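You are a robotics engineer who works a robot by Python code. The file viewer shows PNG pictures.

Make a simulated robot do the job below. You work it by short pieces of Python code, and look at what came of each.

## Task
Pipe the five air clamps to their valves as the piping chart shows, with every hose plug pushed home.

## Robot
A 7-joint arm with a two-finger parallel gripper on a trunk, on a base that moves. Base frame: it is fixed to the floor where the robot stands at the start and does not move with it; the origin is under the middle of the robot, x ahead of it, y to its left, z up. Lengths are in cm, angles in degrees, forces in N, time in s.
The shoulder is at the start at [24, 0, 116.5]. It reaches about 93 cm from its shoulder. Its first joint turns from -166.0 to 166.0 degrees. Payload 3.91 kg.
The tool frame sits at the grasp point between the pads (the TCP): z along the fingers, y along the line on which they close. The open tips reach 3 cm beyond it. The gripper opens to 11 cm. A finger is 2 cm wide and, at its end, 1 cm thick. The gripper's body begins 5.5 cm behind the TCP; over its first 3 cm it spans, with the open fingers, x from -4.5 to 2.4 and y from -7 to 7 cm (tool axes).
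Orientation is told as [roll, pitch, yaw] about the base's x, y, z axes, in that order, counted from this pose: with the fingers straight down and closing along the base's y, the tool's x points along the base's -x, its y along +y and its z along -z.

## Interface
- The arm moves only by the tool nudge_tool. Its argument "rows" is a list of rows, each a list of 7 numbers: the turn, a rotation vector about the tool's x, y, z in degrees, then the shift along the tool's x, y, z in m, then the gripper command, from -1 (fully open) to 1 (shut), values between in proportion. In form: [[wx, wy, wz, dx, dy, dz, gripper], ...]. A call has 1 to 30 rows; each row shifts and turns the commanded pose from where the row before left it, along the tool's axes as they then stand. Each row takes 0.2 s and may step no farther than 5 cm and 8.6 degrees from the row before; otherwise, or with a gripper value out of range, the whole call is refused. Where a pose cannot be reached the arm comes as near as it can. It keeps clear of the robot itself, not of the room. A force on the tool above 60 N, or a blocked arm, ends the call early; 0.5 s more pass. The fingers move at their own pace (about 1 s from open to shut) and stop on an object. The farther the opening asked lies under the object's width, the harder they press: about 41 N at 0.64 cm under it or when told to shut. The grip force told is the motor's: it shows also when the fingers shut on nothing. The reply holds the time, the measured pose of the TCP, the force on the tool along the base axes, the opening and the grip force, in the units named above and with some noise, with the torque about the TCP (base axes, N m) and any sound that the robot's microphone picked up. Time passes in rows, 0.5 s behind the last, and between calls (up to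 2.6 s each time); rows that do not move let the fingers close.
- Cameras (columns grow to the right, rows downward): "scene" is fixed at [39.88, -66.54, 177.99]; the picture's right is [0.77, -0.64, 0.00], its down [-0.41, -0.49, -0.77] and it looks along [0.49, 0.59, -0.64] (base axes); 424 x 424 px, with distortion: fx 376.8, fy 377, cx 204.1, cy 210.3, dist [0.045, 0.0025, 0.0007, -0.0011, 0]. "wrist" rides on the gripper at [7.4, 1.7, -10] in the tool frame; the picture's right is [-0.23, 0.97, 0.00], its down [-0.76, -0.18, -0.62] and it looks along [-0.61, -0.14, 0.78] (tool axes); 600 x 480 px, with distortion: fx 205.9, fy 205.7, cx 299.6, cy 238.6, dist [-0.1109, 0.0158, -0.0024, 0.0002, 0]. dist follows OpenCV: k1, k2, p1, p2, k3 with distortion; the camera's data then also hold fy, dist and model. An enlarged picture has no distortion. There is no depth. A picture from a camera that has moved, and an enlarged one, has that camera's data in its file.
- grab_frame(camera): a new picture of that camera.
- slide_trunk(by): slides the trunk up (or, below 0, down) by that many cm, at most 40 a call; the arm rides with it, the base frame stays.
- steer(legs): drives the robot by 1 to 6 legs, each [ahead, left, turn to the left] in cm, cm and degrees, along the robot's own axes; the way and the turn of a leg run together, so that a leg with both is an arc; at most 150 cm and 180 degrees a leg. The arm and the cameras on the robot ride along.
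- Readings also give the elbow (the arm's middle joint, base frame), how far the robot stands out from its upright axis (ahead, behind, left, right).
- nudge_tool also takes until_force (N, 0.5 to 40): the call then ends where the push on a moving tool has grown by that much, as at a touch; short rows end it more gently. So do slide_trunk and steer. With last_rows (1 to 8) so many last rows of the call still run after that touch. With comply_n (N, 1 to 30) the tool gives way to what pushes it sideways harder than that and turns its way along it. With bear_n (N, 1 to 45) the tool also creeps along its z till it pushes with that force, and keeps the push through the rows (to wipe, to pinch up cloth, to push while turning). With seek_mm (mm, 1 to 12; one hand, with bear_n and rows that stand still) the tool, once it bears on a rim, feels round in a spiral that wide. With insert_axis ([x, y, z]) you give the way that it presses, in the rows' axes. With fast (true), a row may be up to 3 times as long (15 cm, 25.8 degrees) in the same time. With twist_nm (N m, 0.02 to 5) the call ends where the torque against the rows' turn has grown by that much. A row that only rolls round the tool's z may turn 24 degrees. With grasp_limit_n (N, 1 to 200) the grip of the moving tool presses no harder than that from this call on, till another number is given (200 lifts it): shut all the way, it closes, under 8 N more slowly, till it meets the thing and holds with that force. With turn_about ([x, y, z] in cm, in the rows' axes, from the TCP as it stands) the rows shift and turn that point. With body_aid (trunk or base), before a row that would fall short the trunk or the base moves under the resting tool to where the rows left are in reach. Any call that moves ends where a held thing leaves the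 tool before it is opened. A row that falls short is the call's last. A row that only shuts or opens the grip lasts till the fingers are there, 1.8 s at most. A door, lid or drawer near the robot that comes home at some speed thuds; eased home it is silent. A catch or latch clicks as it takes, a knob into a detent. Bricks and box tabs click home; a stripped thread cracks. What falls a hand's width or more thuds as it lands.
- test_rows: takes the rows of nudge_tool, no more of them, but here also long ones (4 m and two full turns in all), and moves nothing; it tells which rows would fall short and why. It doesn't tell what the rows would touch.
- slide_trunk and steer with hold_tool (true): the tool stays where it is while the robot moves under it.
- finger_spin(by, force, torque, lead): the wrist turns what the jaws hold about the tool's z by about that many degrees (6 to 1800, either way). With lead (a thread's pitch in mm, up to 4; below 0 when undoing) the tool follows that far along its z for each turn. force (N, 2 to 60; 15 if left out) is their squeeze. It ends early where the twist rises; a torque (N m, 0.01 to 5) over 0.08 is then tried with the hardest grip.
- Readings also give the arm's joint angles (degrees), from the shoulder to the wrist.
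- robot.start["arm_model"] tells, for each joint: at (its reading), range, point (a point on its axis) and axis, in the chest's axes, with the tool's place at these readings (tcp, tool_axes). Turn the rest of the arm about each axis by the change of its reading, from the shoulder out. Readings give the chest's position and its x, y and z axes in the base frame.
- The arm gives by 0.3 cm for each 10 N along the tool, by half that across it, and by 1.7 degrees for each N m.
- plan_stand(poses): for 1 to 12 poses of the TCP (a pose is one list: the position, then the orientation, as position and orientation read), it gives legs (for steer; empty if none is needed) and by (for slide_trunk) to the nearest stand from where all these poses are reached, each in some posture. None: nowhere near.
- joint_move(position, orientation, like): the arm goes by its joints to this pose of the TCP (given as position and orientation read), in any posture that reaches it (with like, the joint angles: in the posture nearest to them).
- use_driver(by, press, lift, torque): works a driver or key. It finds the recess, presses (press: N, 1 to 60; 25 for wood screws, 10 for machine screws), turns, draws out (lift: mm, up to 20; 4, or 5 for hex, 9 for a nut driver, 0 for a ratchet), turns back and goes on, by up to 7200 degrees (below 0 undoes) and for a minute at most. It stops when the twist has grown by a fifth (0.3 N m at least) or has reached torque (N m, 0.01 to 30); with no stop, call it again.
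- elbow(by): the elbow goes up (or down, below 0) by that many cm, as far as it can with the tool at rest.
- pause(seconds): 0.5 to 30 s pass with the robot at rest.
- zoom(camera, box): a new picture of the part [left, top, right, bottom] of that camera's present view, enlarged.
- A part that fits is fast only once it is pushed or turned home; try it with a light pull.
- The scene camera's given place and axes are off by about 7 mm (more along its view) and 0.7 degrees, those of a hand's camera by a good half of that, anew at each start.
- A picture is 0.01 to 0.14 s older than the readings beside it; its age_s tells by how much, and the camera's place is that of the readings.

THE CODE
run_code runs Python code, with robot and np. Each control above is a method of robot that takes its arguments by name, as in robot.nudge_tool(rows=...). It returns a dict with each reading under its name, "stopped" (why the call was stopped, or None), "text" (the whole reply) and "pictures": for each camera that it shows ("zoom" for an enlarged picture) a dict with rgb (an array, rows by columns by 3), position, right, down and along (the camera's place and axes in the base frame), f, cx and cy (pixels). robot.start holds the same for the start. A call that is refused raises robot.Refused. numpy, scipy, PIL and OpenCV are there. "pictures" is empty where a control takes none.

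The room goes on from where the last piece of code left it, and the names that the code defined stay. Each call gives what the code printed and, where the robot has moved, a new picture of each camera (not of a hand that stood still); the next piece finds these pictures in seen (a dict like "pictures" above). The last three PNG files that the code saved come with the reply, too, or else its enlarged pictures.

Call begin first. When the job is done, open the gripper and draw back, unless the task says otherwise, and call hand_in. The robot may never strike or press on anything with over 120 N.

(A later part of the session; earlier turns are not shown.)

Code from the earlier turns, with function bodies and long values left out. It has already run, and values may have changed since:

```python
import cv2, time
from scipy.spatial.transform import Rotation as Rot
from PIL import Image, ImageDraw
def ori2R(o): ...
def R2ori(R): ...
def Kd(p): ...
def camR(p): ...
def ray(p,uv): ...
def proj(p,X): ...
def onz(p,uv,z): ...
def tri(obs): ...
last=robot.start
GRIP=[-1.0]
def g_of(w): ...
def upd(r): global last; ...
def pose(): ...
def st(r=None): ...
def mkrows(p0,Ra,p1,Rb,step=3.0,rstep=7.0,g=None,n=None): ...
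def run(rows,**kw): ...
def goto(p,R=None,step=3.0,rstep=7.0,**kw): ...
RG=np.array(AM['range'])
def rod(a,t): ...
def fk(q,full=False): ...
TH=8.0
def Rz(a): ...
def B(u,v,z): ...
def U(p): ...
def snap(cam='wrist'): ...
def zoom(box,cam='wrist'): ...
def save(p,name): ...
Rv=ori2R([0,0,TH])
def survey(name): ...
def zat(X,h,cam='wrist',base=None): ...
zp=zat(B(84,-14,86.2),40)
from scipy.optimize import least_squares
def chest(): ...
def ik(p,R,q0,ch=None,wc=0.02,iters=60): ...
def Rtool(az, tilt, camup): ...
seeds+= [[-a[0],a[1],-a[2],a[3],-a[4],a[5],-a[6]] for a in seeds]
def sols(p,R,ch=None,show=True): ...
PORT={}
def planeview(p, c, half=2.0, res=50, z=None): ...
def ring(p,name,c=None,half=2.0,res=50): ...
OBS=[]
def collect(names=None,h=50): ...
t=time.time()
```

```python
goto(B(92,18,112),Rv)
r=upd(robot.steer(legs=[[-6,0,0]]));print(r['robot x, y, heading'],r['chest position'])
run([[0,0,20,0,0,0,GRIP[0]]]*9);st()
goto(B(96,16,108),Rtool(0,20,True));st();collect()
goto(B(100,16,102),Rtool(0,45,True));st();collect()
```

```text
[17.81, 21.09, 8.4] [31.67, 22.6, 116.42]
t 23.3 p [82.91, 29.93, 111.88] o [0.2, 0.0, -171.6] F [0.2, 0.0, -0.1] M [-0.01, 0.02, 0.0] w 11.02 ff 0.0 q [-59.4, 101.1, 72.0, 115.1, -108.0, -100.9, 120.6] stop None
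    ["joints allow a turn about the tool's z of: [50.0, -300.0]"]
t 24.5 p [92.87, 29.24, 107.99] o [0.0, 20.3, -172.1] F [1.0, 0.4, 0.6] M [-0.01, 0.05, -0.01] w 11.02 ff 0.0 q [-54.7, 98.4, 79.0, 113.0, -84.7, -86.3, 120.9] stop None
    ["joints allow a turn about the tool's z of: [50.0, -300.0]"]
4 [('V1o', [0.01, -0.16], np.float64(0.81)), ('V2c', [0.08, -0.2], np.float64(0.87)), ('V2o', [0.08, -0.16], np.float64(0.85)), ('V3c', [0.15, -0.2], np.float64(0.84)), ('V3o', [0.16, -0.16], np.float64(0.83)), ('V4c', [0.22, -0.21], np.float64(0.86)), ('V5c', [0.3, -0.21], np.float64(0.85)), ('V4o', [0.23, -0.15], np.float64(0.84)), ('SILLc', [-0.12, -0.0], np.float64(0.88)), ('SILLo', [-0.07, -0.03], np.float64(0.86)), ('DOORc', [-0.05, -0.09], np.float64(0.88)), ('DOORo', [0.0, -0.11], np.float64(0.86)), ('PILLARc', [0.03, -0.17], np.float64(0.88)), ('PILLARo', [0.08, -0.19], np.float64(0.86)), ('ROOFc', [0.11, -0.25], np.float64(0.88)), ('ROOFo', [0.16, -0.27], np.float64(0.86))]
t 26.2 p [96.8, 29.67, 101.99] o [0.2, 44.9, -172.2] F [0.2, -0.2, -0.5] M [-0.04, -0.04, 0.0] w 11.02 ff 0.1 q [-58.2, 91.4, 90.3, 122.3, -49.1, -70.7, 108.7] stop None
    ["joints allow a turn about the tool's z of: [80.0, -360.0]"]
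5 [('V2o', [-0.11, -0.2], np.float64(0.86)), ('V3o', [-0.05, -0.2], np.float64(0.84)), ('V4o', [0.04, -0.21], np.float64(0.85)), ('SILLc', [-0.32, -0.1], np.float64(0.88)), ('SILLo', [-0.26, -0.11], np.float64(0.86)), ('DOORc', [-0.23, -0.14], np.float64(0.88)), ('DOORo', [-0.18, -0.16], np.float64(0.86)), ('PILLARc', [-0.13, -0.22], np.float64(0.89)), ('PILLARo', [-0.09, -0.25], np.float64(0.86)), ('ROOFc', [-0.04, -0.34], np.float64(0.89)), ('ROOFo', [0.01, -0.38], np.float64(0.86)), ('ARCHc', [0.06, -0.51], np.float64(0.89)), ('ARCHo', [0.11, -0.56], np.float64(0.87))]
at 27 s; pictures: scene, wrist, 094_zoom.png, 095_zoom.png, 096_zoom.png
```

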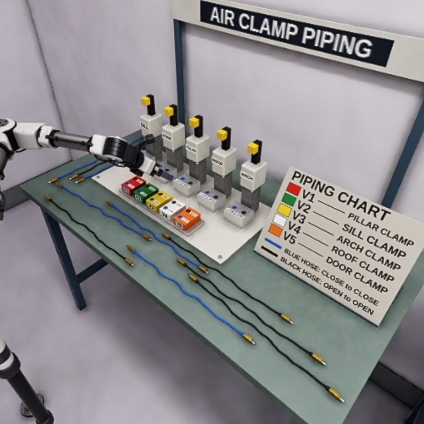

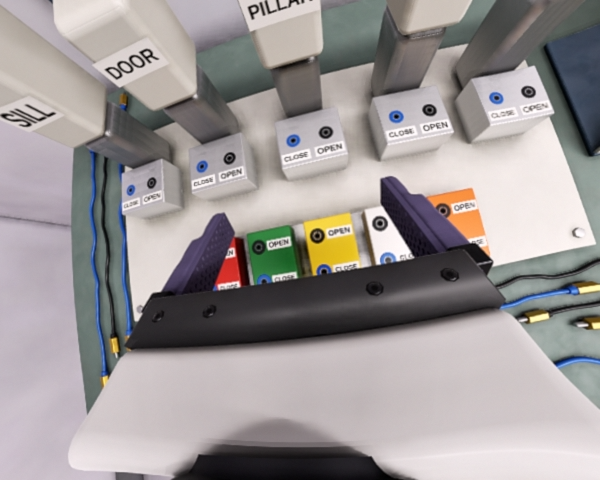

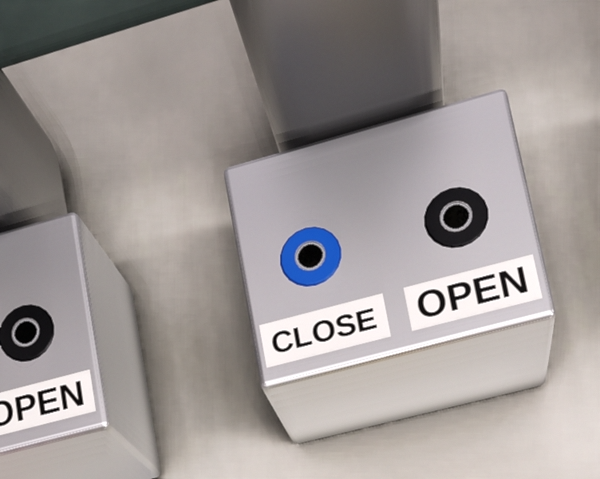

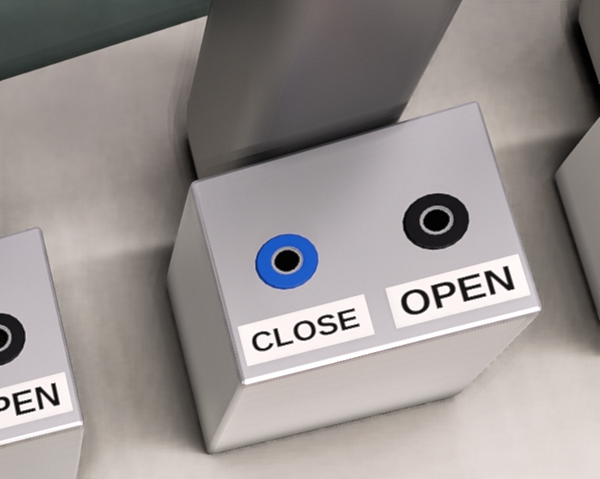

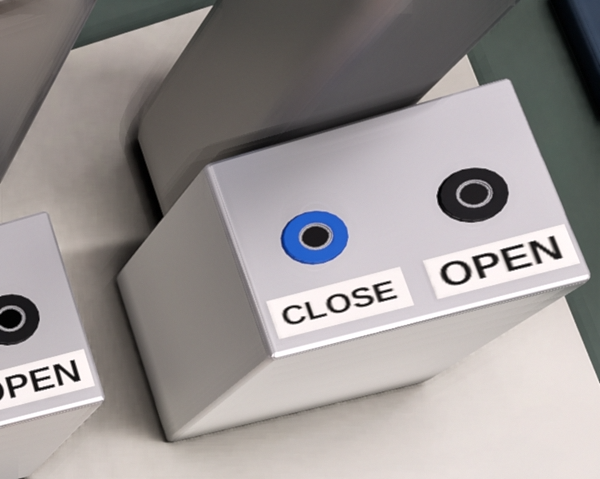

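```python
goto(B(92,16,100),Rtool(0,45,True));collect()
goto(B(98,2,101),Rtool(35,45,True));st();collect()
goto(B(98,30,101),Rtool(-35,45,True));st();collect()
goto(B(94,22,104),Rtool(-80,35,True));st();collect()
names=list(PORT);vids=sorted({o['vid'] for o in OBS})
def resid(x,show=False):
    dt=x[:3];dR=Rot.from_rotvec(np.radians(x[3:6])).as_matrix();X=x[6:66].reshape(20,3);pv=x[66:].reshape(-1,6);out=[]
    for o in OBS:
        k=vids.index(o['vid']);c=o['cR']
        org=o['o']+c@dt+pv[k,:3];v=Rot.from_rotvec(np.radians(pv[k,3:])).as_matrix()@c@dR@c.T@o['v']
        d=X[names.index(o['n'])]-org
        out.append(np.cross(d/np.linalg.norm(d),v)/0.0008)
    return np.r_[np.ravel(out),pv[:,:3].ravel()/0.04,pv[:,3:].ravel()/0.1,dt/0.4,x[3:6]/0.4]
x0=np.r_[np.zeros(6),np.ravel([PORT[n] for n in names]),np.zeros(6*len(vids))]
sol=least_squares(resid,x0,loss='soft_l1');x=sol.x
print('cam',x[:6],'rms',np.sqrt(np.mean(resid(x)[:3*len(OBS)]**2)));print(x[66:].reshape(-1,6))
for n,X in zip(names,x[6:66].reshape(20,3)):print(n,U(X))
zs=zat(pose()[0]+[0,0,6],50,'scene')
```

```text
6 [('V1c', [-0.17, -0.17], np.float64(0.85)), ('V1o', [-0.18, -0.14], np.float64(0.82)), ('V2c', [-0.09, -0.15], np.float64(0.86)), ('V2o', [-0.11, -0.12], np.float64(0.84)), ('V3c', [-0.02, -0.15], np.float64(0.85)), ('V3o', [-0.04, -0.11], np.float64(0.83)), ('V4o', [0.04, -0.09], np.float64(0.85)), ('V5c', [0.13, -0.14], np.float64(0.86)), ('V5o', [0.12, -0.08], np.float64(0.82)), ('SILLc', [-0.28, -0.01], np.float64(0.89)), ('SILLo', [-0.22, -0.02], np.float64(0.86)), ('DOORc', [-0.19, -0.06], np.float64(0.89)), ('DOORo', [-0.14, -0.07], np.float64(0.86)), ('PILLARc', [-0.1, -0.12], np.float64(0.89)), ('PILLARo', [-0.05, -0.13], np.float64(0.86)), ('ROOFc', [-0.01, -0.2], np.float64(0.89)), ('ROOFo',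 [0.04, -0.21], np.float64(0.86)), ('ARCHc', [0.09, -0.29], np.float64(0.89)), ('ARCHo', [0.15, -0.31], np.float64(0.86))]
t 29.8 p [96.77, 15.67, 100.97] o [-0.3, 44.9, -136.8] F [0.4, 0.4, -0.7] M [0.03, 0.02, 0.0] w 11.02 ff 0.0 q [-22.6, 97.2, 96.8, 107.5, -55.5, -103.9, 62.7] stop None
    ["joints allow a turn about the tool's z of: [120.0, -240.0]"]
7 [('V1c', [-0.05, -0.31], np.float64(0.84)), ('V1o', [-0.07, -0.28], np.float64(0.79)), ('V2c', [0.01, -0.26], np.float64(0.87)), ('V2o', [0.0, -0.23], np.float64(0.82)), ('V3c', [0.07, -0.22], np.float64(0.85)), ('V3o', [0.07, -0.19], np.float64(0.82)), ('V4c', [0.14, -0.2], np.float64(0.86)), ('V4o', [0.14, -0.16], np.float64(0.85)), ('V5c', [0.2, -0.2], np.float64(0.85)), ('V5o', [0.21, -0.15], np.float64(0.83)), ('SILLc', [-0.24, -0.09], np.float64(0.89)), ('SILLo', [-0.18, -0.08], np.float64(0.85)), ('DOORc', [-0.14, -0.06], np.float64(0.89)), ('DOORo', [-0.08, -0.06], np.float64(0.86)), ('PILLARc', [-0.04, -0.08], np.float64(0.88)), ('PILLARo', [0.02, -0.1], np.float64(0.87)), ('ROOFc', [0.07, -0.16], np.float64(0.89)), ('ROOFo', [0.12, -0.19], np.float64(0.87)), ('ARCHc', [0.18, -0.29], np.float64(0.89)), ('ARCHo', [0.23, -0.33], np.float64(0.87))]
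t 33.0 p [93.23, 41.33, 101.25] o [-0.3, 45.1, 157.6] F [0.9, 0.0, 0.1] M [0.04, 0.0, -0.02] w 11.02 ff 0.1 q [-79.7, 99.1, 97.4, 115.6, -89.2, -34.5, 172.2] stop None
    ['out of reach, approached as far as the arm can: row 11 (row 11: joint 7 at its end (1 is at the shoulder); short by 1.9 cm and 5.0 degrees)', "joints allow a turn about the tool's z of: [0.0, -340.0]"]
8 [('V1c', [-0.12, -0.29], np.float64(0.86)), ('V1o', [-0.1, -0.24], np.float64(0.83)), ('V2c', [-0.06, -0.31], np.float64(0.87)), ('V2o', [-0.03, -0.26], np.float64(0.85)), ('V3o', [0.05, -0.28], np.float64(0.83)), ('V4c', [0.1, -0.37], np.float64(0.88)), ('V4o', [0.12, -0.3], np.float64(0.85)), ('V5o', [0.2, -0.34], np.float64(0.82)), ('V5c', [0.17, -0.4], np.float64(0.85)), ('SILLc', [-0.15, -0.13], np.float64(0.88)), ('SILLo', [-0.11, -0.17], np.float64(0.87)), ('DOORc', [-0.08, -0.26], np.float64(0.89)), ('DOORo', [-0.04, -0.29], np.float64(0.86)), ('PILLARc', [-0.02, -0.39], np.float64(0.89)), ('PILLARo', [0.03, -0.42], np.float64(0.86)), ('ROOFc', [0.06, -0.51], np.float64(0.89)), ('ROOFo', [0.11, -0.53], np.float64(0.86))]
t 33.8 p [93.23, 41.32, 101.24] o [-0.3, 45.1, 157.6] F [-0.4, -0.1, -0.1] M [-0.03, -0.01, -0.02] w 11.02 ff 0.0 q [-79.7, 99.1, 97.4, 115.6, -89.1, -34.5, 172.0] stop None
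    ['out of reach, approached as far as the arm can: row 1 (row 1: joint 7 at its end (1 is at the shoulder); short by 0.9 cm and 6.0 degrees)', "joints allow a turn about the tool's z of: [0.0, -340.0]"]
9 [('V1c', [-0.11, -0.28], np.float64(0.86)), ('V1o', [-0.1, -0.24], np.float64(0.83)), ('V2c', [-0.05, -0.31], np.float64(0.87)), ('V2o', [-0.01, -0.26], np.float64(0.85)), ('V3o', [0.07, -0.28], np.float64(0.82)), ('V3c', [0.03, -0.37], np.float64(0.84)), ('V4c', [0.1, -0.38], np.float64(0.87)), ('V4o', [0.12, -0.3], np.float64(0.85)), ('V5o', [0.2, -0.33], np.float64(0.82)), ('V5c', [0.17, -0.4], np.float64(0.85)), ('SILLc', [-0.15, -0.12], np.float64(0.89)), ('SILLo', [-0.11, -0.16], np.float64(0.87)), ('DOORc', [-0.08, -0.25], np.float64(0.88)), ('DOORo', [-0.04, -0.29], np.float64(0.87)), ('PILLARc', [-0.0, -0.39], np.float64(0.89)), ('PILLARo', [0.04, -0.41], np.float64(0.86)), ('ROOFc', [0.07, -0.51], np.float64(0.89)), ('ROOFo', [0.12, -0.53], np.float64(0.86))]
cam [-0.11  0.16  0.11  0.25 -0.1   0.34] rms 0.13134732484060022
[[ 0.    0.01 -0.03 -0.03  0.05 -0.01]
 [-0.01 -0.   -0.   -0.01  0.02  0.06]
 [-0.   -0.01  0.02  0.02 -0.03 -0.03]
 [-0.04 -0.01  0.   -0.01  0.12 -0.01]
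 [ 0.06 -0.02 -0.    0.04 -0.06  0.01]
 [ 0.04 -0.02  0.04 -0.06 -0.06 -0.03]
 [-0.01 -0.    0.04 -0.02  0.01  0.02]
 [-0.01  0.04 -0.03  0.03  0.01 -0.01]
 [-0.01  0.04 -0.04  0.02  0.   -0.02]]
V1c [96.77 30.09 90.65]
V1o [100.97  30.11  90.65]
V2c [96.79 22.89 90.66]
V2o [101.    22.9   90.65]
V3c [96.81 15.68 90.67]
V3o [101.02  15.7   90.65]
V4c [96.84  8.48 90.66]
V4o [101.04   8.51  90.65]
V5c [96.86  1.28 90.66]
V5o [101.07   1.3   90.66]
SILLc [113.43  42.44  90.66]
SILLo [113.45  38.25  90.65]
DOORc [113.46  29.44  90.67]
DOORo [113.49  25.25  90.66]
PILLARc [113.51  16.44  90.67]
PILLARo [113.53  12.25  90.66]
ROOFc [113.55   3.44  90.66]
ROOFo [113.58  -0.76  90.65]
ARCHc [113.6   -9.57  90.67]
ARCHo [113.62 -13.76  90.67]
at 34 s; pictures: scene, wrist, 148_zoom.png, 149_zoom.png, 151_zoom.png
```

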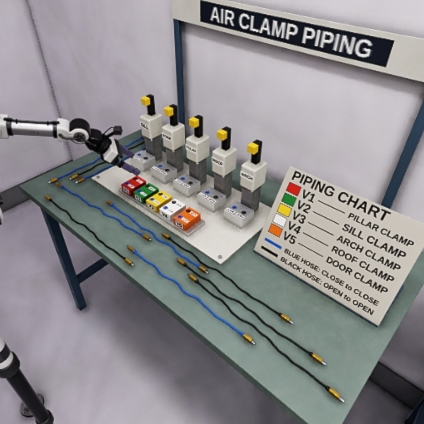

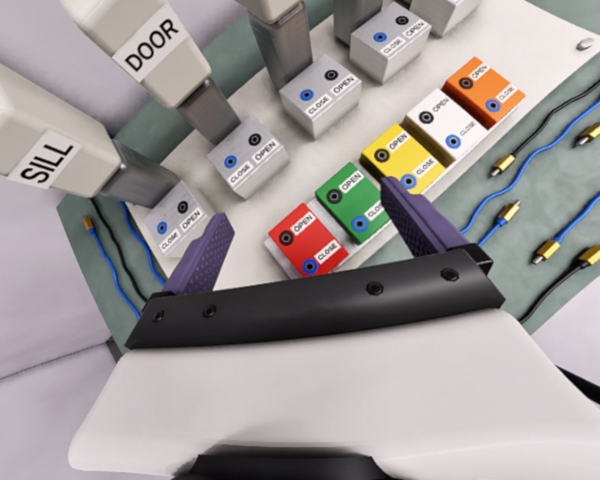

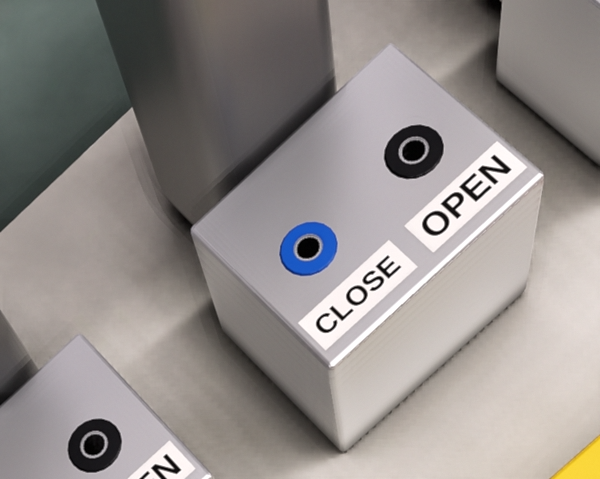

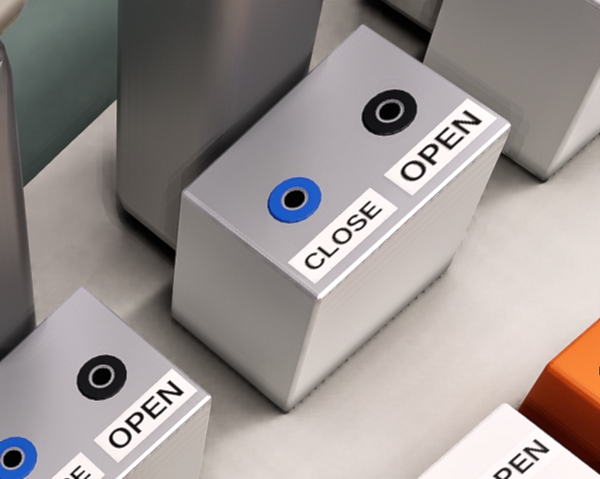

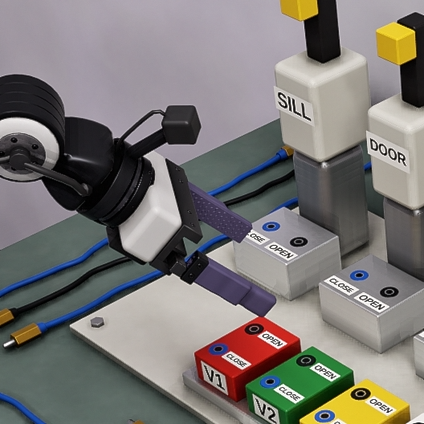

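```python
CAMDT=x[:3].copy();CAMDR=Rot.from_rotvec(np.radians(x[3:6])).as_matrix()
for n,X in zip(names,x[6:66].reshape(20,3)): PORT[n]=X.copy();PORT[n][2]=90.66
SCDT=np.zeros(3);SCDR=np.eye(3)
def fix(p,cam):
    p=dict(p);c=camR(p);dt,dR=(CAMDT,CAMDR) if cam=='wrist' else (SCDT,SCDR)
    p['position']=np.array(p['position'])+c@dt;c=c@dR
    p['right'],p['down'],p['along']=c.T;p['cam']=cam;p['tcp'],p['R']=pose();return p
def snap(cam='wrist'): return fix(robot.grab_frame(camera=cam)['pictures'][cam],cam)
def zoom(box,cam='wrist'): return fix(robot.zoom(camera=cam,box=[int(round(b)) for b in box])['pictures']['zoom'],cam)
def goto(p,R=None,step=3.0,rstep=7.0,test=True,**kw):
    p0,Ra=pose(); R=Ra if R is None else R
    rows=mkrows(p0,Ra,np.array(p,float),R,step,rstep)
    if test:
        t=robot.test_rows(rows=rows[:30])['text']
        if not t.startswith('every row'): raise RuntimeError(t)
    return run(rows,**kw)
goto(B(88,22,115),Rtool(0,20,True));st()
Rt=Rtool(-30,10,True);pt=B(86,16,116)
q,e,m,_=ik(pt,Rt,[-55,95,105,120,110,70,-60]);print(q,e,m)
r=upd(robot.joint_move(position=pt.tolist(),orientation=R2ori(Rt).tolist(),like=q.tolist()));st()
```

```text
t 36.2 p [84.0, 34.12, 115.06] o [0.2, 20.2, -172.1] F [0.2, 0.1, 0.3] M [-0.02, 0.0, 0.0] w 11.02 ff 0.0 q [-73.0, 108.6, 69.8, 122.9, -100.4, -83.8, 125.8] stop None
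    ["joints allow a turn about the tool's z of: [40.0, -100.0]"]
[-62.41 105.88  67.25 118.22  70.02  92.87 -30.68] 3.267086120841459e-14 18.123924799829894
t 41.5 p [82.93, 27.86, 116.03] o [0.0, 10.1, 158.0] F [-0.4, 0.2, -0.5] M [0.0, -0.04, -0.06] w 11.02 ff 0.2 q [-62.8, 106.9, 67.9, 118.0, 69.4, 91.9, -30.0] stop None
at 42 s; pictures: scene, wrist
```

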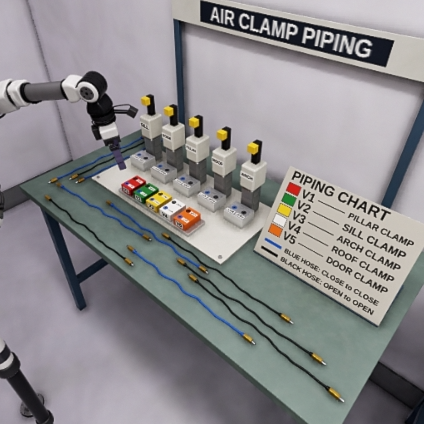

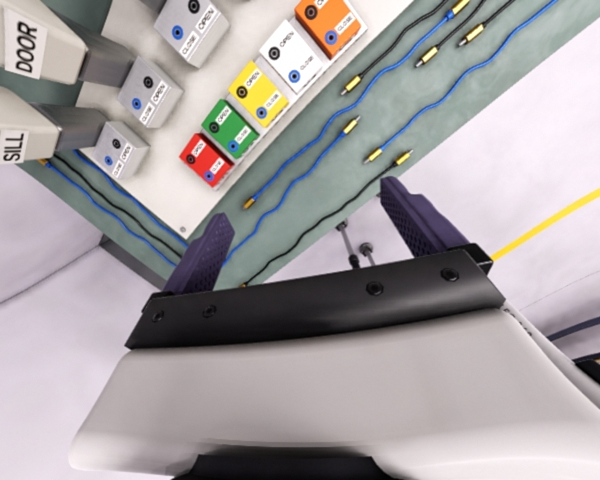

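```python
sb=snap('scene');SO=[]
for grp in (['V1c','V1o','V2c','V2o','V3c','V3o'],['V4c','V4o','V5c','V5o'],['SILLc','SILLo','DOORc','DOORo','PILLARc','PILLARo'],['ROOFc','ROOFo','ARCHc','ARCHo']):
    q=zat(np.mean([PORT[k] for k in grp],0),36,'scene',sb)
    for k in grp:
        b=ring(q,k,half=3.5)
        if b is not None: SO.append((k,)+ray(q,proj(q,b[0])));print(k,U(b[0]-PORT[k]),round(b[2],3))
c=camR(sb)
def rs(y):
    dR=Rot.from_rotvec(np.radians(y[3:])).as_matrix();out=[]
    for k,o,v in SO:
        d=PORT[k]-o-c@y[:3];out+=list(np.cross(d/np.linalg.norm(d),c@dR@c.T@v)/0.0002)
    return np.r_[out,y[:3]/0.8,y[3:]/0.7]
s=least_squares(rs,np.zeros(6),loss='soft_l1');print(s.x,np.std(rs(s.x)))
```

```text
V1c [2.42 1.91 0.  ] 0.007
V2c [2.35 1.7  0.  ] 0.01
V2o [2.44 1.72 0.  ] 0.008
V3c [2.28 1.51 0.  ] 0.006
V4c [2.2  1.34 0.  ] 0.011
V4o [2.3  1.34 0.  ] 0.01
V5c [2.13 1.16 0.  ] 0.006
PILLARo [2.67 1.48 0.  ] 0.02
ROOFc [2.58 1.27 0.  ] 0.015
ROOFo [2.53 1.17 0.  ] 0.013
ARCHc [2.43 0.97 0.  ] 0.014
ARCHo [2.38 0.86 0.  ] 0.01
[-0.29  0.11  0.43 -0.62 -0.19 -0.14] 0.21066536313726095
at 42 s; pictures: 159_zoom.png, 160_zoom.png, 161_zoom.png
```

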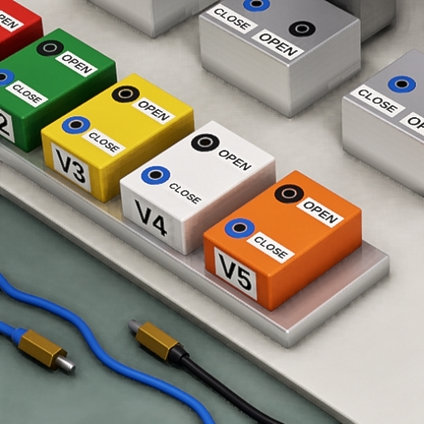

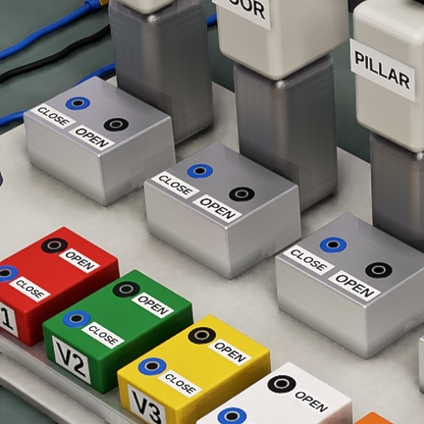

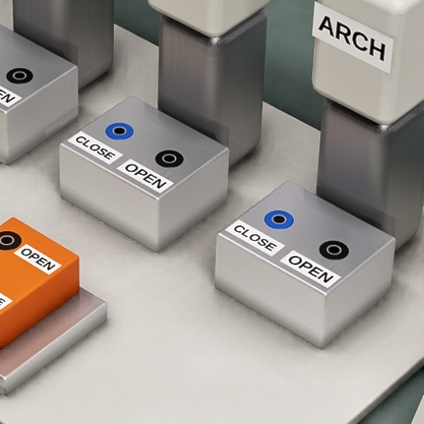

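```python
SCDT=s.x[:3].copy();SCDR=Rot.from_rotvec(np.radians(s.x[3:])).as_matrix()
goto(B(92,-2,108),Rtool(-90,25,True));st()
wb=snap();sb=snap('scene')
za=zat(B(90.2,1.6,86.2),25,'wrist',wb);zb=zat(B(117,-11,103),50,'scene',sb);zc=zat(B(117,-11,100),90,'wrist',wb)
```

```text
t 43.9 p [91.37, 10.66, 107.91] o [0.0, 25.0, 98.2] F [0.4, -0.2, 0.4] M [-0.01, -0.01, 0.0] w 11.02 ff 0.1 q [-37.3, 89.8, 75.1, 104.4, 77.0, 81.4, 22.0] stop None
    ["joints allow a turn about the tool's z of: [150.0, -210.0]"]
at 44 s; pictures: scene, wrist, 166_zoom.png, 167_zoom.png, 168_zoom.png
```

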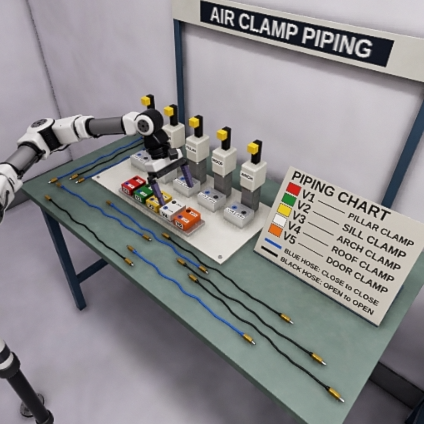

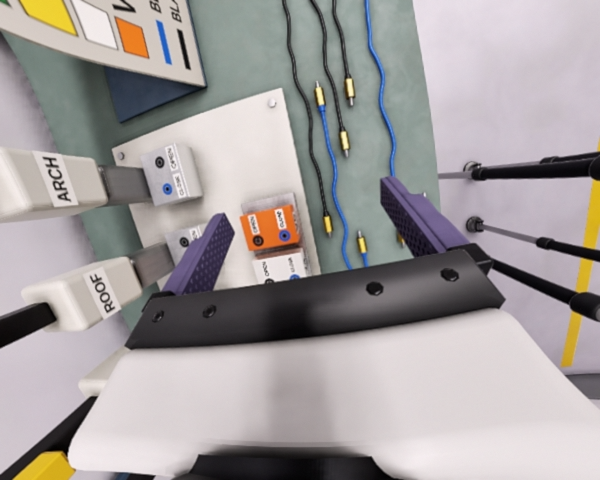

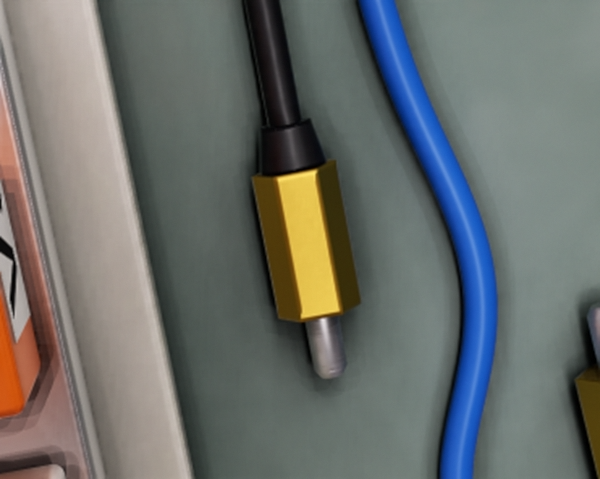

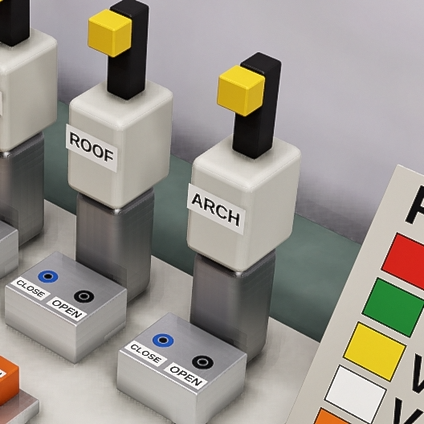

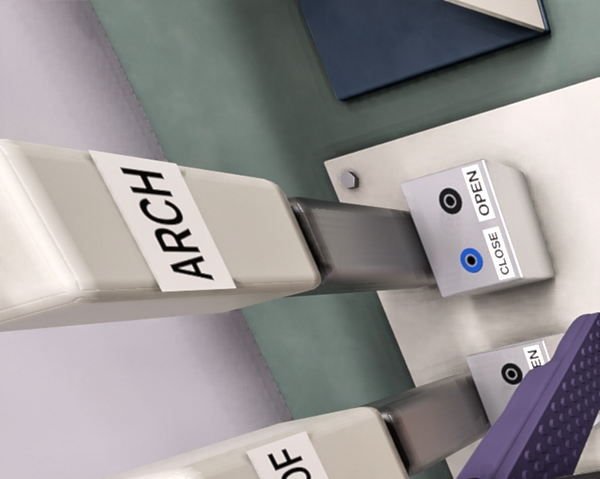

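```python
for n,o in dict(labTL=[(zb,(188,184)),(zc,(162,292))],labBR=[(zb,(242,234)),(zc,(177,163))],blk=[(zb,(118,347)),(zc,(523,285))]).items():
    X,e=tri(o);print(n,U(X),np.round(e,2))
zd=zat(B(90.2,1.6,86.2),35,'scene',sb)
def toU(p,uv,u):
    o,v=ray(p,uv);o=U(o);v=U(v);return o+v*(u-o[0])/v[0]
print(toU(zb,(217,92),114),toU(zb,(251,101),114),toU(zb,(251,116),114))
print(U(tri([(zb,(108,33)),(wb,(25,470))])[0]))
for uv in[(276,176),(318,168),(302,318),(341,312)]:print(U(onz(za,uv,86.6)))
for uv in[(253,177),(336,159),(278,320),(360,304),(330,380),(285,123)]:print(U(onz(za,uv,86.0)))
Image.fromarray(zd['rgb']).resize((848,848),Image.LANCZOS).save('zd.png')
```

```text
labTL [116.54  -8.84 104.74] [0.02 0.02]
labBR [116.45 -14.45 102.48] [0.11 0.11]
blk [110.53  -7.09  90.26] [0.16 0.16]
[114.   -12.65 115.91] [114.   -15.67 116.41] [114.  -15.8 115.2]
[122.02   9.82 111.29]
[90.35  0.35 86.6 ]
[89.63  0.36 86.6 ]
[90.36  2.89 86.6 ]
[89.68  2.92 86.6 ]
[90.75  0.38 86.  ]
[89.28  0.35 86.  ]
[90.79  2.98 86.  ]
[89.32  2.97 86.  ]
[90.08  4.24 86.  ]
[90.03 -0.44 86.  ]
at 44 s; pictures: zd.png
```

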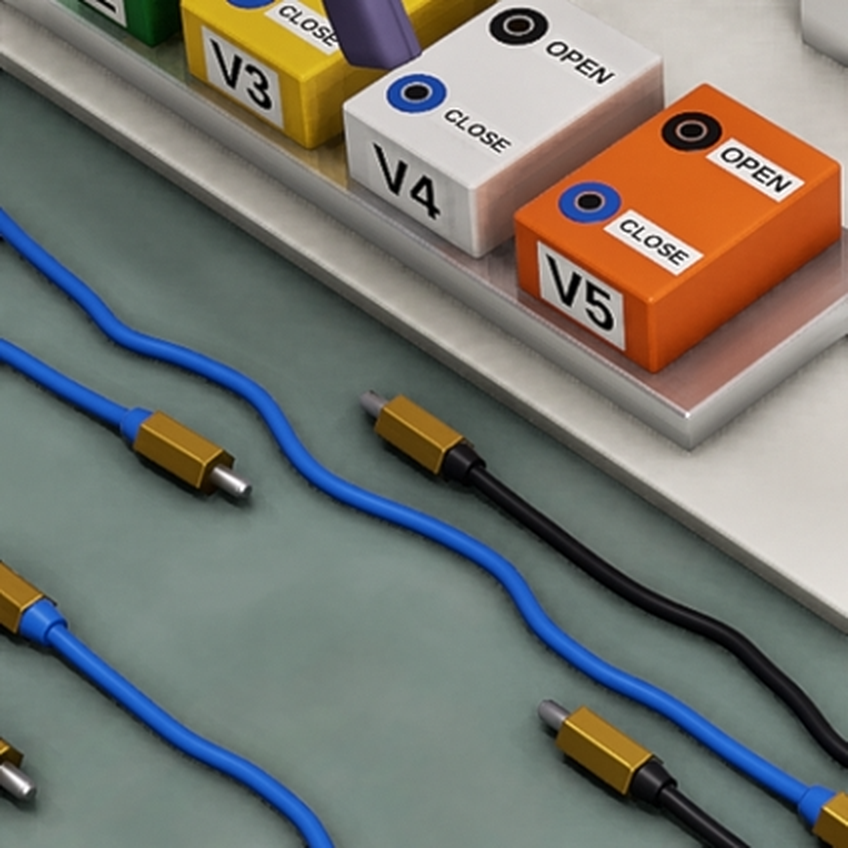

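```python
for a,b in [((396,394),(302,318)),((462,436),(276,176)),((448,452),(318,168)),((383,410),(341,312))]:
    X,e=tri([(zd,(a[0]/2-.25,a[1]/2-.25)),(za,b)]);print(U(X),np.round(e,2))
def grip(w,wait=4,**kw):
    GRIP[0]=1.0 if w is None else g_of(w)
    return run([[0,0,0,0,0,0,GRIP[0]]]*wait,**kw)
grip(2.4);st()
zf=zoom([250,130,370,280])
Rp=Rtool(90,45,False)
print(sols(B(81,14,88.3),Rp))
```

```text
[90.38  2.87 86.63] [0.02 0.02]
[90.42  0.28 86.64] [0.09 0.09]
[89.74  0.25 86.53] [0.16 0.16]
[89.74  2.87 86.46] [0.1 0.1]
t 45.6 p [91.41, 10.65, 107.88] o [0.0, 24.8, 98.0] F [0.3, 1.2, 0.4] M [0.03, -0.01, -0.02] w 2.39 ff 0.1 q [-37.3, 89.8, 75.1, 104.4, 77.0, 81.4, 22.2] stop None
    ['mean force: [-0.05, -0.08, 0.06]', "joints allow a turn about the tool's z of: [150.0, -210.0]"]
    [-23. 105. 123. 118.  90. 100.  -2.] m 15 elb [ 78.  29. 124.]
    [ 91.  66. -98. 118. 105. -74. -66.] m 29 elb [ 48. -15. 101.]
    [  88.   78. -105.  118.  -65.   62.  110.] m 29 elb [ 49. -17. 108.]
[(array([-22.53, 104.6 , 122.55, 118.35,  90.47,  99.67,  -1.54]), np.float64(15.32982324530117), array([[ 41.77,  24.03, 126.45],
       [ 41.77,  24.03, 116.45],
       [ 50.74,  29.37, 119.17],
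       [ 73.63,  39.55, 123.69],
       [ 78.14,  30.65, 116.94],
       [ 80.28,  10.78, 102.8 ],
       [ 79.59,  15.68,  97.85]])), (array([ 91.01,  65.76, -97.88, 118.33, 105.4 , -74.17, -65.88]), np.float64(28.665024462874), array([[ 41.77,  24.03, 126.45],
       [ 41.77,  24.03, 116.45],
       [ 43.  ,  14.26, 112.02],
       [ 49.34,  -7.9 , 101.22],
       [ 60.6 ,  -3.63, 100.72],
       [ 80.28,  10.78, 102.8 ],
       [ 79.59,  15.68,  97.85]])), (array([  88.47,   77.99, -104.57,  118.34,  -65.43,   62.42,  109.53]), np.float64(28.659265570986165), array([[ 41.77,  24.03, 126.45],
       [ 41.77,  24.03, 116.45],
       [ 43.56,  13.62, 114.2 ],
       [ 51.08,  -9.91, 108.08],
       [ 61.85,  -5.08, 105.67],
       [ 80.28,  10.78, 102.8 ],
       [ 79.59,  15.68,  97.85]]))]
at 46 s; pictures: scene, wrist, 172_zoom.png
```

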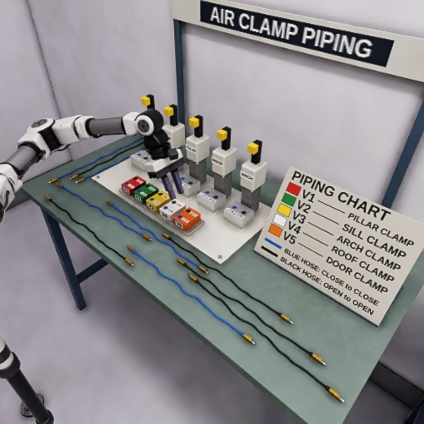

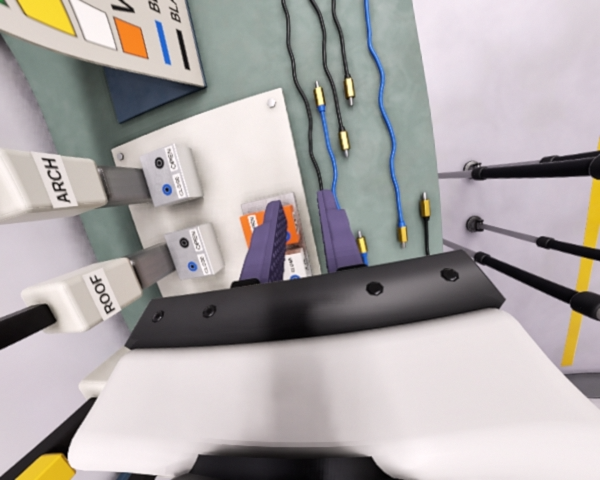

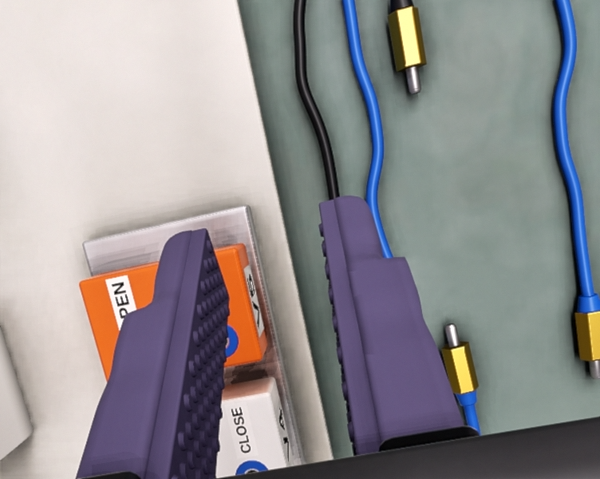

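```python
def toolray(p,uv):
    o,v=ray(p,uv);return p['R'].T@(o-p['tcp']),p['R'].T@v
def ony(p,uv,y=0):
    o,v=toolray(p,uv);return o+v*(y-o[1])/v[1]
def onzt(p,uv,z):
    o,v=toolray(p,uv);return o+v*(z-o[2])/v[2]
print(toolray(zf,(206,229)))
for uv in[(206,229),(228,292),(319,205),(364,198),(165,242)]:print(onzt(zf,uv,3.0))
print(ony(zf,(206,229),-1.3),ony(zf,(228,292),-1.3))
goto(B(80,26,98),Rp);st()
goto(B(80,26,89.5),Rp);st()
p0,Ra=pose()
r=run(mkrows(p0,Ra,p0+[0,0,-2.0],Ra,step=0.1),until_force=3);st()
zs=zat(pose()[0]+B(0,-5,2),30,'scene')
```

```text
(array([  7.24,   1.55, -10.05]), array([-0.43, -0.2 ,  0.88]))
[ 0.91 -1.34  3.  ]
[-0.86 -1.32  3.  ]
[0.89 1.27 3.  ]
[0.83 2.27 3.  ]
[ 0.82 -2.36  3.  ]
[ 1.01 -1.3   2.8 ] [-0.81 -1.3   2.93]
t 48.2 p [75.61, 36.99, 98.22] o [0.5, -44.8, 97.8] F [0.3, -0.2, 0.2] M [0.03, -0.03, -0.02] w 2.39 ff 0.2 q [-50.3, 112.6, 107.8, 131.2, 93.7, 106.0, 13.6] stop None
    ["joints allow a turn about the tool's z of: [160.0, -180.0]"]
t 49.3 p [75.68, 37.12, 89.3] o [-0.3, -45.1, 97.7] F [-0.5, -0.3, -0.5] M [0.0, -0.02, 0.01] w 2.39 ff 0.1 q [-44.8, 104.1, 120.3, 127.7, 104.1, 102.2, 8.0] stop None
    ["joints allow a turn about the tool's z of: [160.0, -180.0]"]
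t 53.0 p [75.59, 36.85, 87.88] o [-0.4, -45.1, 98.0] F [0.2, 0.0, -0.4] M [0.04, 0.02, -0.02] w 2.39 ff 0.0 q [-44.3, 101.9, 121.7, 126.9, 106.1, 102.2, 7.2] stop stopped in row 16: the force on the tool changed by as much as was asked; the commanded pose now lies on the row's line, as far along as the tool got
    ["joints allow a turn about the tool's z of: [170.0, -180.0]", "stopped in row 16: the force on the tool changed by as much as was asked; the commanded pose now lies on the row's line, as far along as the tool got"]
at 53 s; pictures: scene, wrist, 180_zoom.png
```

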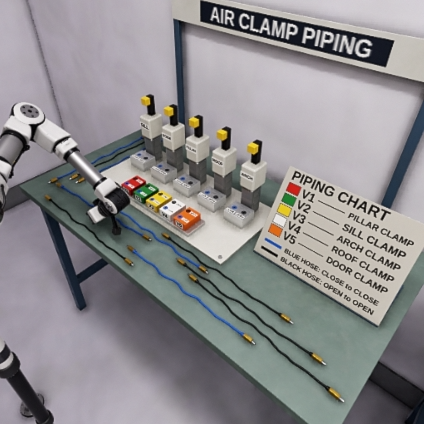

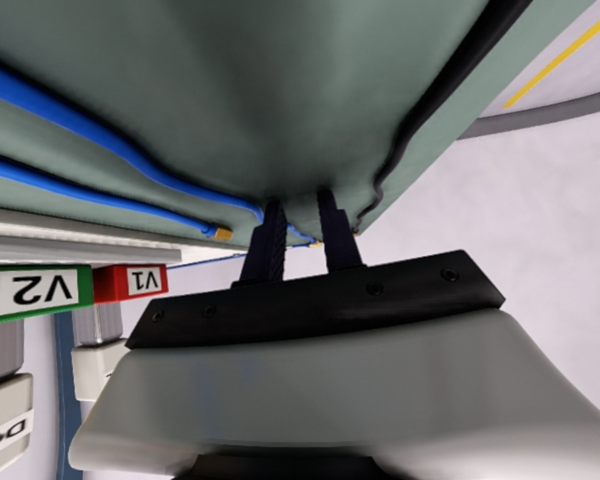

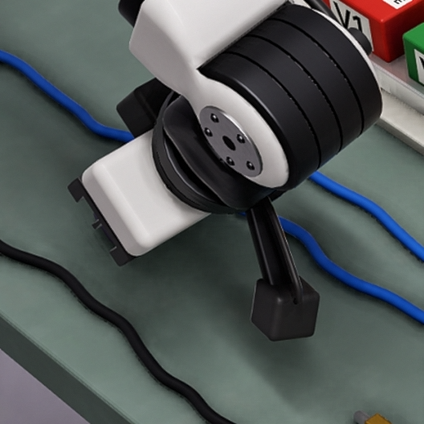

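```python
def still(n=2): return [[0,0,0,0,0,0,GRIP[0]]]*n
def goto(p,R=None,step=3.0,rstep=7.0,test=True,settle=2,**kw):
    p0,Ra=pose(); R=Ra if R is None else R
    rows=mkrows(p0,Ra,np.array(p,float),R,step,rstep)
    if test:
        t=robot.test_rows(rows=rows[:30])['text']
        if not t.startswith('every row'): raise RuntimeError(t)
    r=run(rows+still(settle),**kw)
    if r['stopped'] and 'until_force' not in kw: st();raise RuntimeError(r['stopped'])
    return r
def fine(p,R,tol=0.05,n=3):
    for i in range(n):
        p0,Ra=pose()
        if np.linalg.norm(p-p0)<tol and np.degrees(Rot.from_matrix(Ra.T@R).magnitude())<0.3: break
        goto(p,R,test=False,settle=3)
def brass(rgb):
    h=cv2.cvtColor(np.ascontiguousarray(rgb),cv2.COLOR_RGB2HSV).astype(int)
    return ((h[...,0]>=14)&(h[...,0]<=32)&(h[...,1]>105)&(h[...,2]>28)).astype(np.uint8)
def plugpts(c,a,up,roll=0):
    a=a/np.linalg.norm(a);s=np.cross(up,a);s/=np.linalg.norm(s);u=np.cross(a,s)
    an=np.radians(np.arange(6)*60+roll);rg=0.75*(np.cos(an)[:,None]*s+np.sin(an)[:,None]*u)
    an=np.radians(np.arange(12)*30);ci=np.cos(an)[:,None]*s+np.sin(an)[:,None]*u
    return np.r_[c+rg+1.3*a,c+rg-1.3*a],np.r_[c+.3*ci+1.3*a,c+.3*ci+2.35*a,c+.18*ci+2.5*a],np.r_[c+.6*ci-1.3*a,c+.42*ci-2.1*a]
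def hull(p,X): return cv2.convexHull(proj(p,X).astype(np.float32))
def overlay(p,c,a,up,roll=0,name=None):
    im=np.ascontiguousarray(p['rgb']).copy()
    for X,col in zip(plugpts(c,a,up,roll),[(255,0,0),(0,255,0),(0,255,255)]):
        cv2.polylines(im,[np.round(hull(p,X)*16).astype(np.int32)],True,col,1,cv2.LINE_AA,4)
    if name: save(im,name)
    return im
def azv(az,el=0): return Rz(TH+az)@np.array([np.cos(np.radians(el)),0,np.sin(np.radians(el))])
ZT=85.25
def contour_near(p,c):
    m=cv2.morphologyEx(brass(p['rgb']),cv2.MORPH_OPEN,np.ones((3,3)));m=cv2.morphologyEx(m,cv2.MORPH_CLOSE,np.ones((5,5)))
    cs,_=cv2.findContours(m,cv2.RETR_EXTERNAL,cv2.CHAIN_APPROX_NONE);uv=proj(p,c)
    sc=p['f']/((c-p['position'])@p['along'])
    cs=[k[:,0].astype(float) for k in cs if 1.0<cv2.contourArea(k)/sc**2<14]
    return min(cs,key=lambda k:np.linalg.norm(k.mean(0)-uv)),sc
def fitplug(ps,c,az,z=None,free=False):
    ks=[]
    for p in ps:
        k,sc=contour_near(p,c);ks.append((k[::max(1,len(k)//80)],sc))
        if len(ks)==1: c=onz(p,k.mean(0),c[2])
    def res(y):
        cc=np.r_[y[:2],y[3] if free else c[2]];a=azv(y[2],y[4] if free else 0);out=[]
        X=plugpts(cc,a,np.array([0,0,1.]),y[5])[0]
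        for p,(k,sc) in zip(ps,ks):
            h=hull(p,X);out+=[(cv2.pointPolygonTest(h,(float(u),float(v)),True)-0.5)/sc for u,v in k]
        return np.r_[out,(y[3]-c[2])*0.02,y[4]*0.002,y[5]*0.002]
    best=None
    for da in(0,-25,25):
        s=least_squares(res,np.r_[c[:2],az+da,c[2],0,0],loss='cauchy',f_scale=0.04,x_scale=[.1,.1,3,.1,3,10],jac=lambda y:np.array([(res(y+d)-res(y-d))/(2*d.sum()) for d in np.diag([.01,.01,.3,.01,.3,1])]).T,max_nfev=30)
        if best is None or s.cost<best.cost:best=s
    y=best.x
    return np.r_[y[:2],y[3] if free else c[2]],y[2],(y[4] if free else 0),y[5],np.median(np.abs(res(y)))
goto(B(80,26,98));goto(B(90,2,101),Rtool(-90,20,True));st()
c0=B(90,1.7,85.9)
za=zat(c0,40);zd=zat(c0,35,'scene')
c,az,el,ro,e=fitplug([za],c0,90);print(U(c),az,el,ro,e)
overlay(za,c,azv(az),np.array([0,0,1.]),ro,'o1.png');overlay(zd,c,azv(az),np.array([0,0,1.]),ro,'o2.png')
f=fitplug([za,zd],c0,90,free=True);print(U(f[0]),f[1:])
```

```text
t 56.9 p [88.94, 14.5, 100.72] o [0.0, 19.9, 98.1] F [0.6, -0.2, 0.7] M [0.02, -0.02, 0.01] w 2.39 ff 0.0 q [-43.8, 89.6, 84.4, 111.0, 80.5, 77.0, 23.4] stop None
    ['mean force: [0.6, -0.54, 0.01]', "joints allow a turn about the tool's z of: [150.0, -210.0]"]
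[90.29  1.62 85.9 ] 90.07984700255267 0 13.737050458314176 0.008372035080337886
[90.28  1.65 85.76] (np.float64(91.28671494498117), np.float64(2.2120071998863597), np.float64(-8.199714497752682), np.float64(0.019436793441033665))
at 57 s; pictures: scene, wrist, o1.png, o2.png
```

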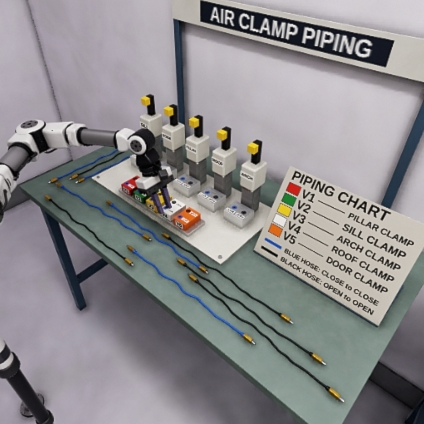

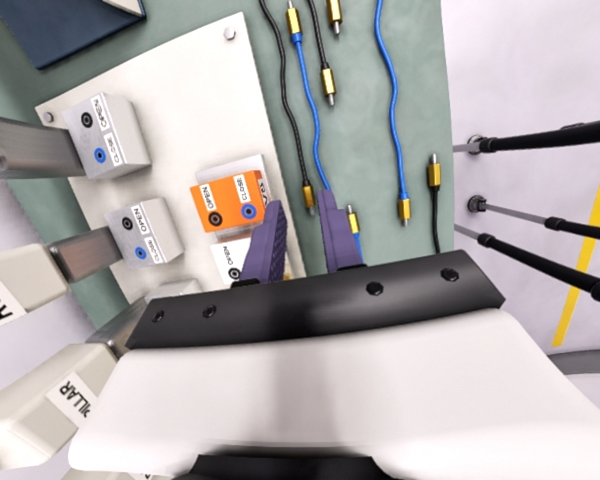

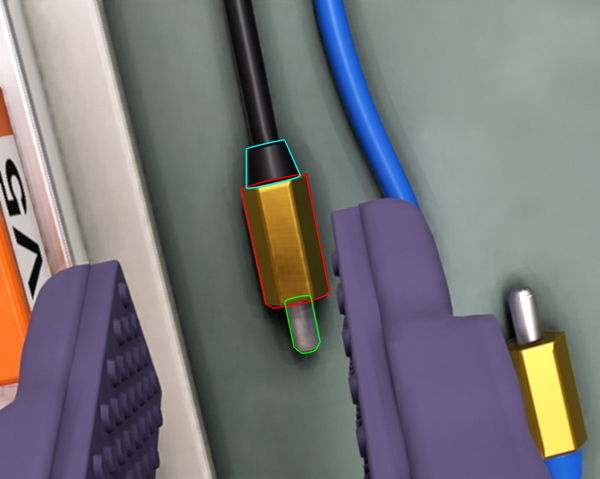

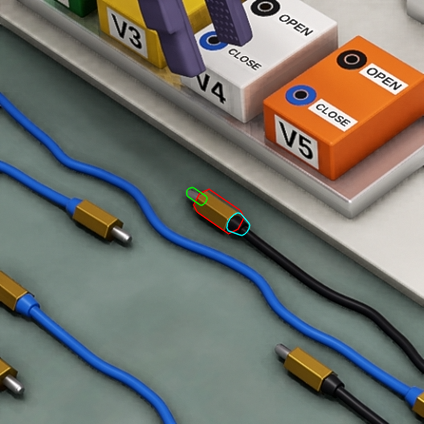

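```python
def portchk(ns,h=40):
    b=snap();out={}
    for n in ns:
        q=zat(PORT[n],h,base=b);r=ring(q,n)
        out[n]=None if r is None else r[0]-PORT[n]
        print(n,None if r is None else U(out[n]))
    return out
portchk(['V5c','V5o','ARCHc','ROOFc'])
UP=np.array([0,0,1.])
GT=np.array([0.41,0,2.53]);AT=np.array([-1,0,1.])/np.sqrt(2);GOFF=0.45
def pickpose(c,az,dz=0,tilt=45):
    R=Rtool(az,tilt,False);t=np.radians(tilt)
    corner=c-GOFF*azv(az)-np.array([0,0,0.68-dz])
    return corner-R@np.array([0.88,0,3.0]),R
pp,Rp=pickpose(c,az);print(U(pp))
grip(2.3,2)
goto(pp+[0,0,9],Rp);st()
goto(pp+[0,0,2.2],Rp);fine(pp+[0,0,2.2],Rp);st()
zz=zat(c,45);overlay(zz,c,azv(az),UP,0,'o1.png')
```

```text
V5c [ 0.01 -0.04  0.  ]
V5o [-0.03 -0.04  0.  ]
ARCHc [-0.11  0.02  0.  ]
ROOFc [-0.08 -0.06  0.  ]
[90.29 -0.33 87.96]
t 60.3 p [89.59, 12.34, 97.23] o [0.0, -45.2, 98.1] F [-0.4, 0.5, -0.7] M [-0.01, -0.02, 0.01] w 2.3 ff 0.0 q [-2.7, 107.7, 116.9, 88.5, 79.6, 109.1, 12.7] stop None
    ['mean force: [0.08, -0.03, 0.05]', "joints allow a turn about the tool's z of: [160.0, -190.0]"]
t 64.2 p [89.67, 12.32, 90.22] o [0.0, -45.0, 98.1] F [-0.7, -0.1, -0.7] M [0.0, 0.0, 0.03] w 2.3 ff 0.0 q [-0.7, 101.2, 120.9, 85.9, 83.6, 105.0, 11.0] stop None
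    ['mean force: [-0.03, 0.17, -0.15]', "joints allow a turn about the tool's z of: [160.0, -180.0]"]
at 64 s; pictures: scene, wrist, o1.png
```

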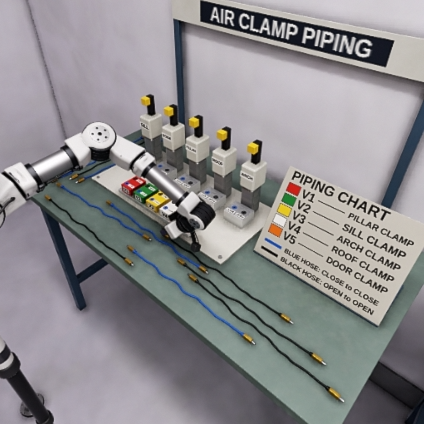

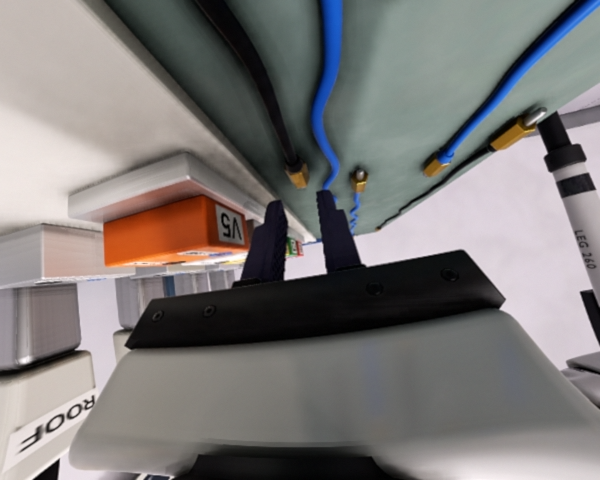

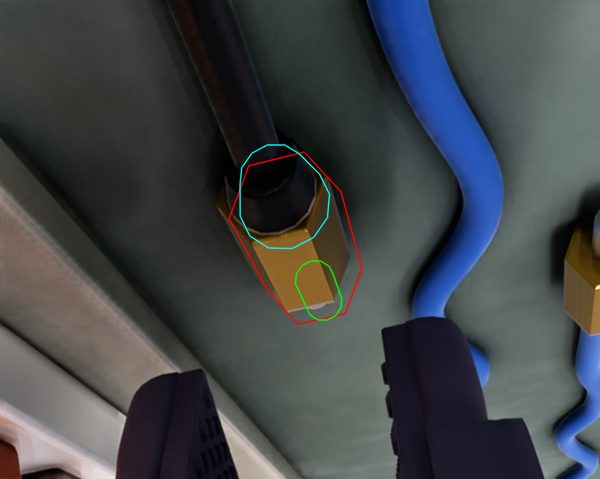

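```python
pp=pp+B(0.08,0,0)
p0,Ra=pose();r=run(mkrows(p0,Ra,pp,Rp,step=0.3)+still(2),until_force=4);st()
r=grip(None,1);run(still(3));st()
HB=[255,150,365,250]
zg=zoom(HB);save(zg,'g1.png')
goto(pose()[0]+[0,0,5]);st()
zg=zoom(HB);CT=GT+GOFF*AT
overlay(zg,zg['tcp']+zg['R']@CT,zg['R']@AT,zg['R']@np.array([-1,0,-1.]),0,'g2.png')
zs=zat(pose()[0],30,'scene');save(zs,'g3.png')
```

```text
t 66.4 p [89.42, 12.35, 88.06] o [0.0, -45.0, 98.1] F [0.9, -1.5, 0.2] M [0.01, -0.02, 0.0] w 2.3 ff 0.1 q [-0.2, 99.2, 122.2, 85.1, 84.9, 103.6, 10.4] stop None
    ['mean force: [-0.09, 0.22, 0.38]', "joints allow a turn about the tool's z of: [160.0, -180.0]"]
t 67.9 p [89.43, 12.37, 88.07] o [0.5, -44.8, 97.6] F [-0.5, 0.3, 0.3] M [-0.01, -0.01, 0.0] w 1.34 ff 41.0 q [-0.4, 99.2, 122.1, 85.1, 84.7, 103.5, 10.8] stop None
    ['mean force: [0.17, 0.06, 0.7]', "joints allow a turn about the tool's z of: [160.0, -180.0]"]
t 68.9 p [89.47, 12.26, 93.02] o [0.5, -44.8, 97.6] F [-0.1, -0.4, 1.0] M [0.0, 0.0, 0.01] w 1.34 ff 41.0 q [-1.9, 103.9, 119.1, 87.5, 81.8, 106.5, 11.7] stop None
    ['mean force: [-0.12, 0.29, 0.39]', "joints allow a turn about the tool's z of: [160.0, -190.0]"]
at 69 s; pictures: scene, wrist, g1.png, g2.png, g3.png
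```

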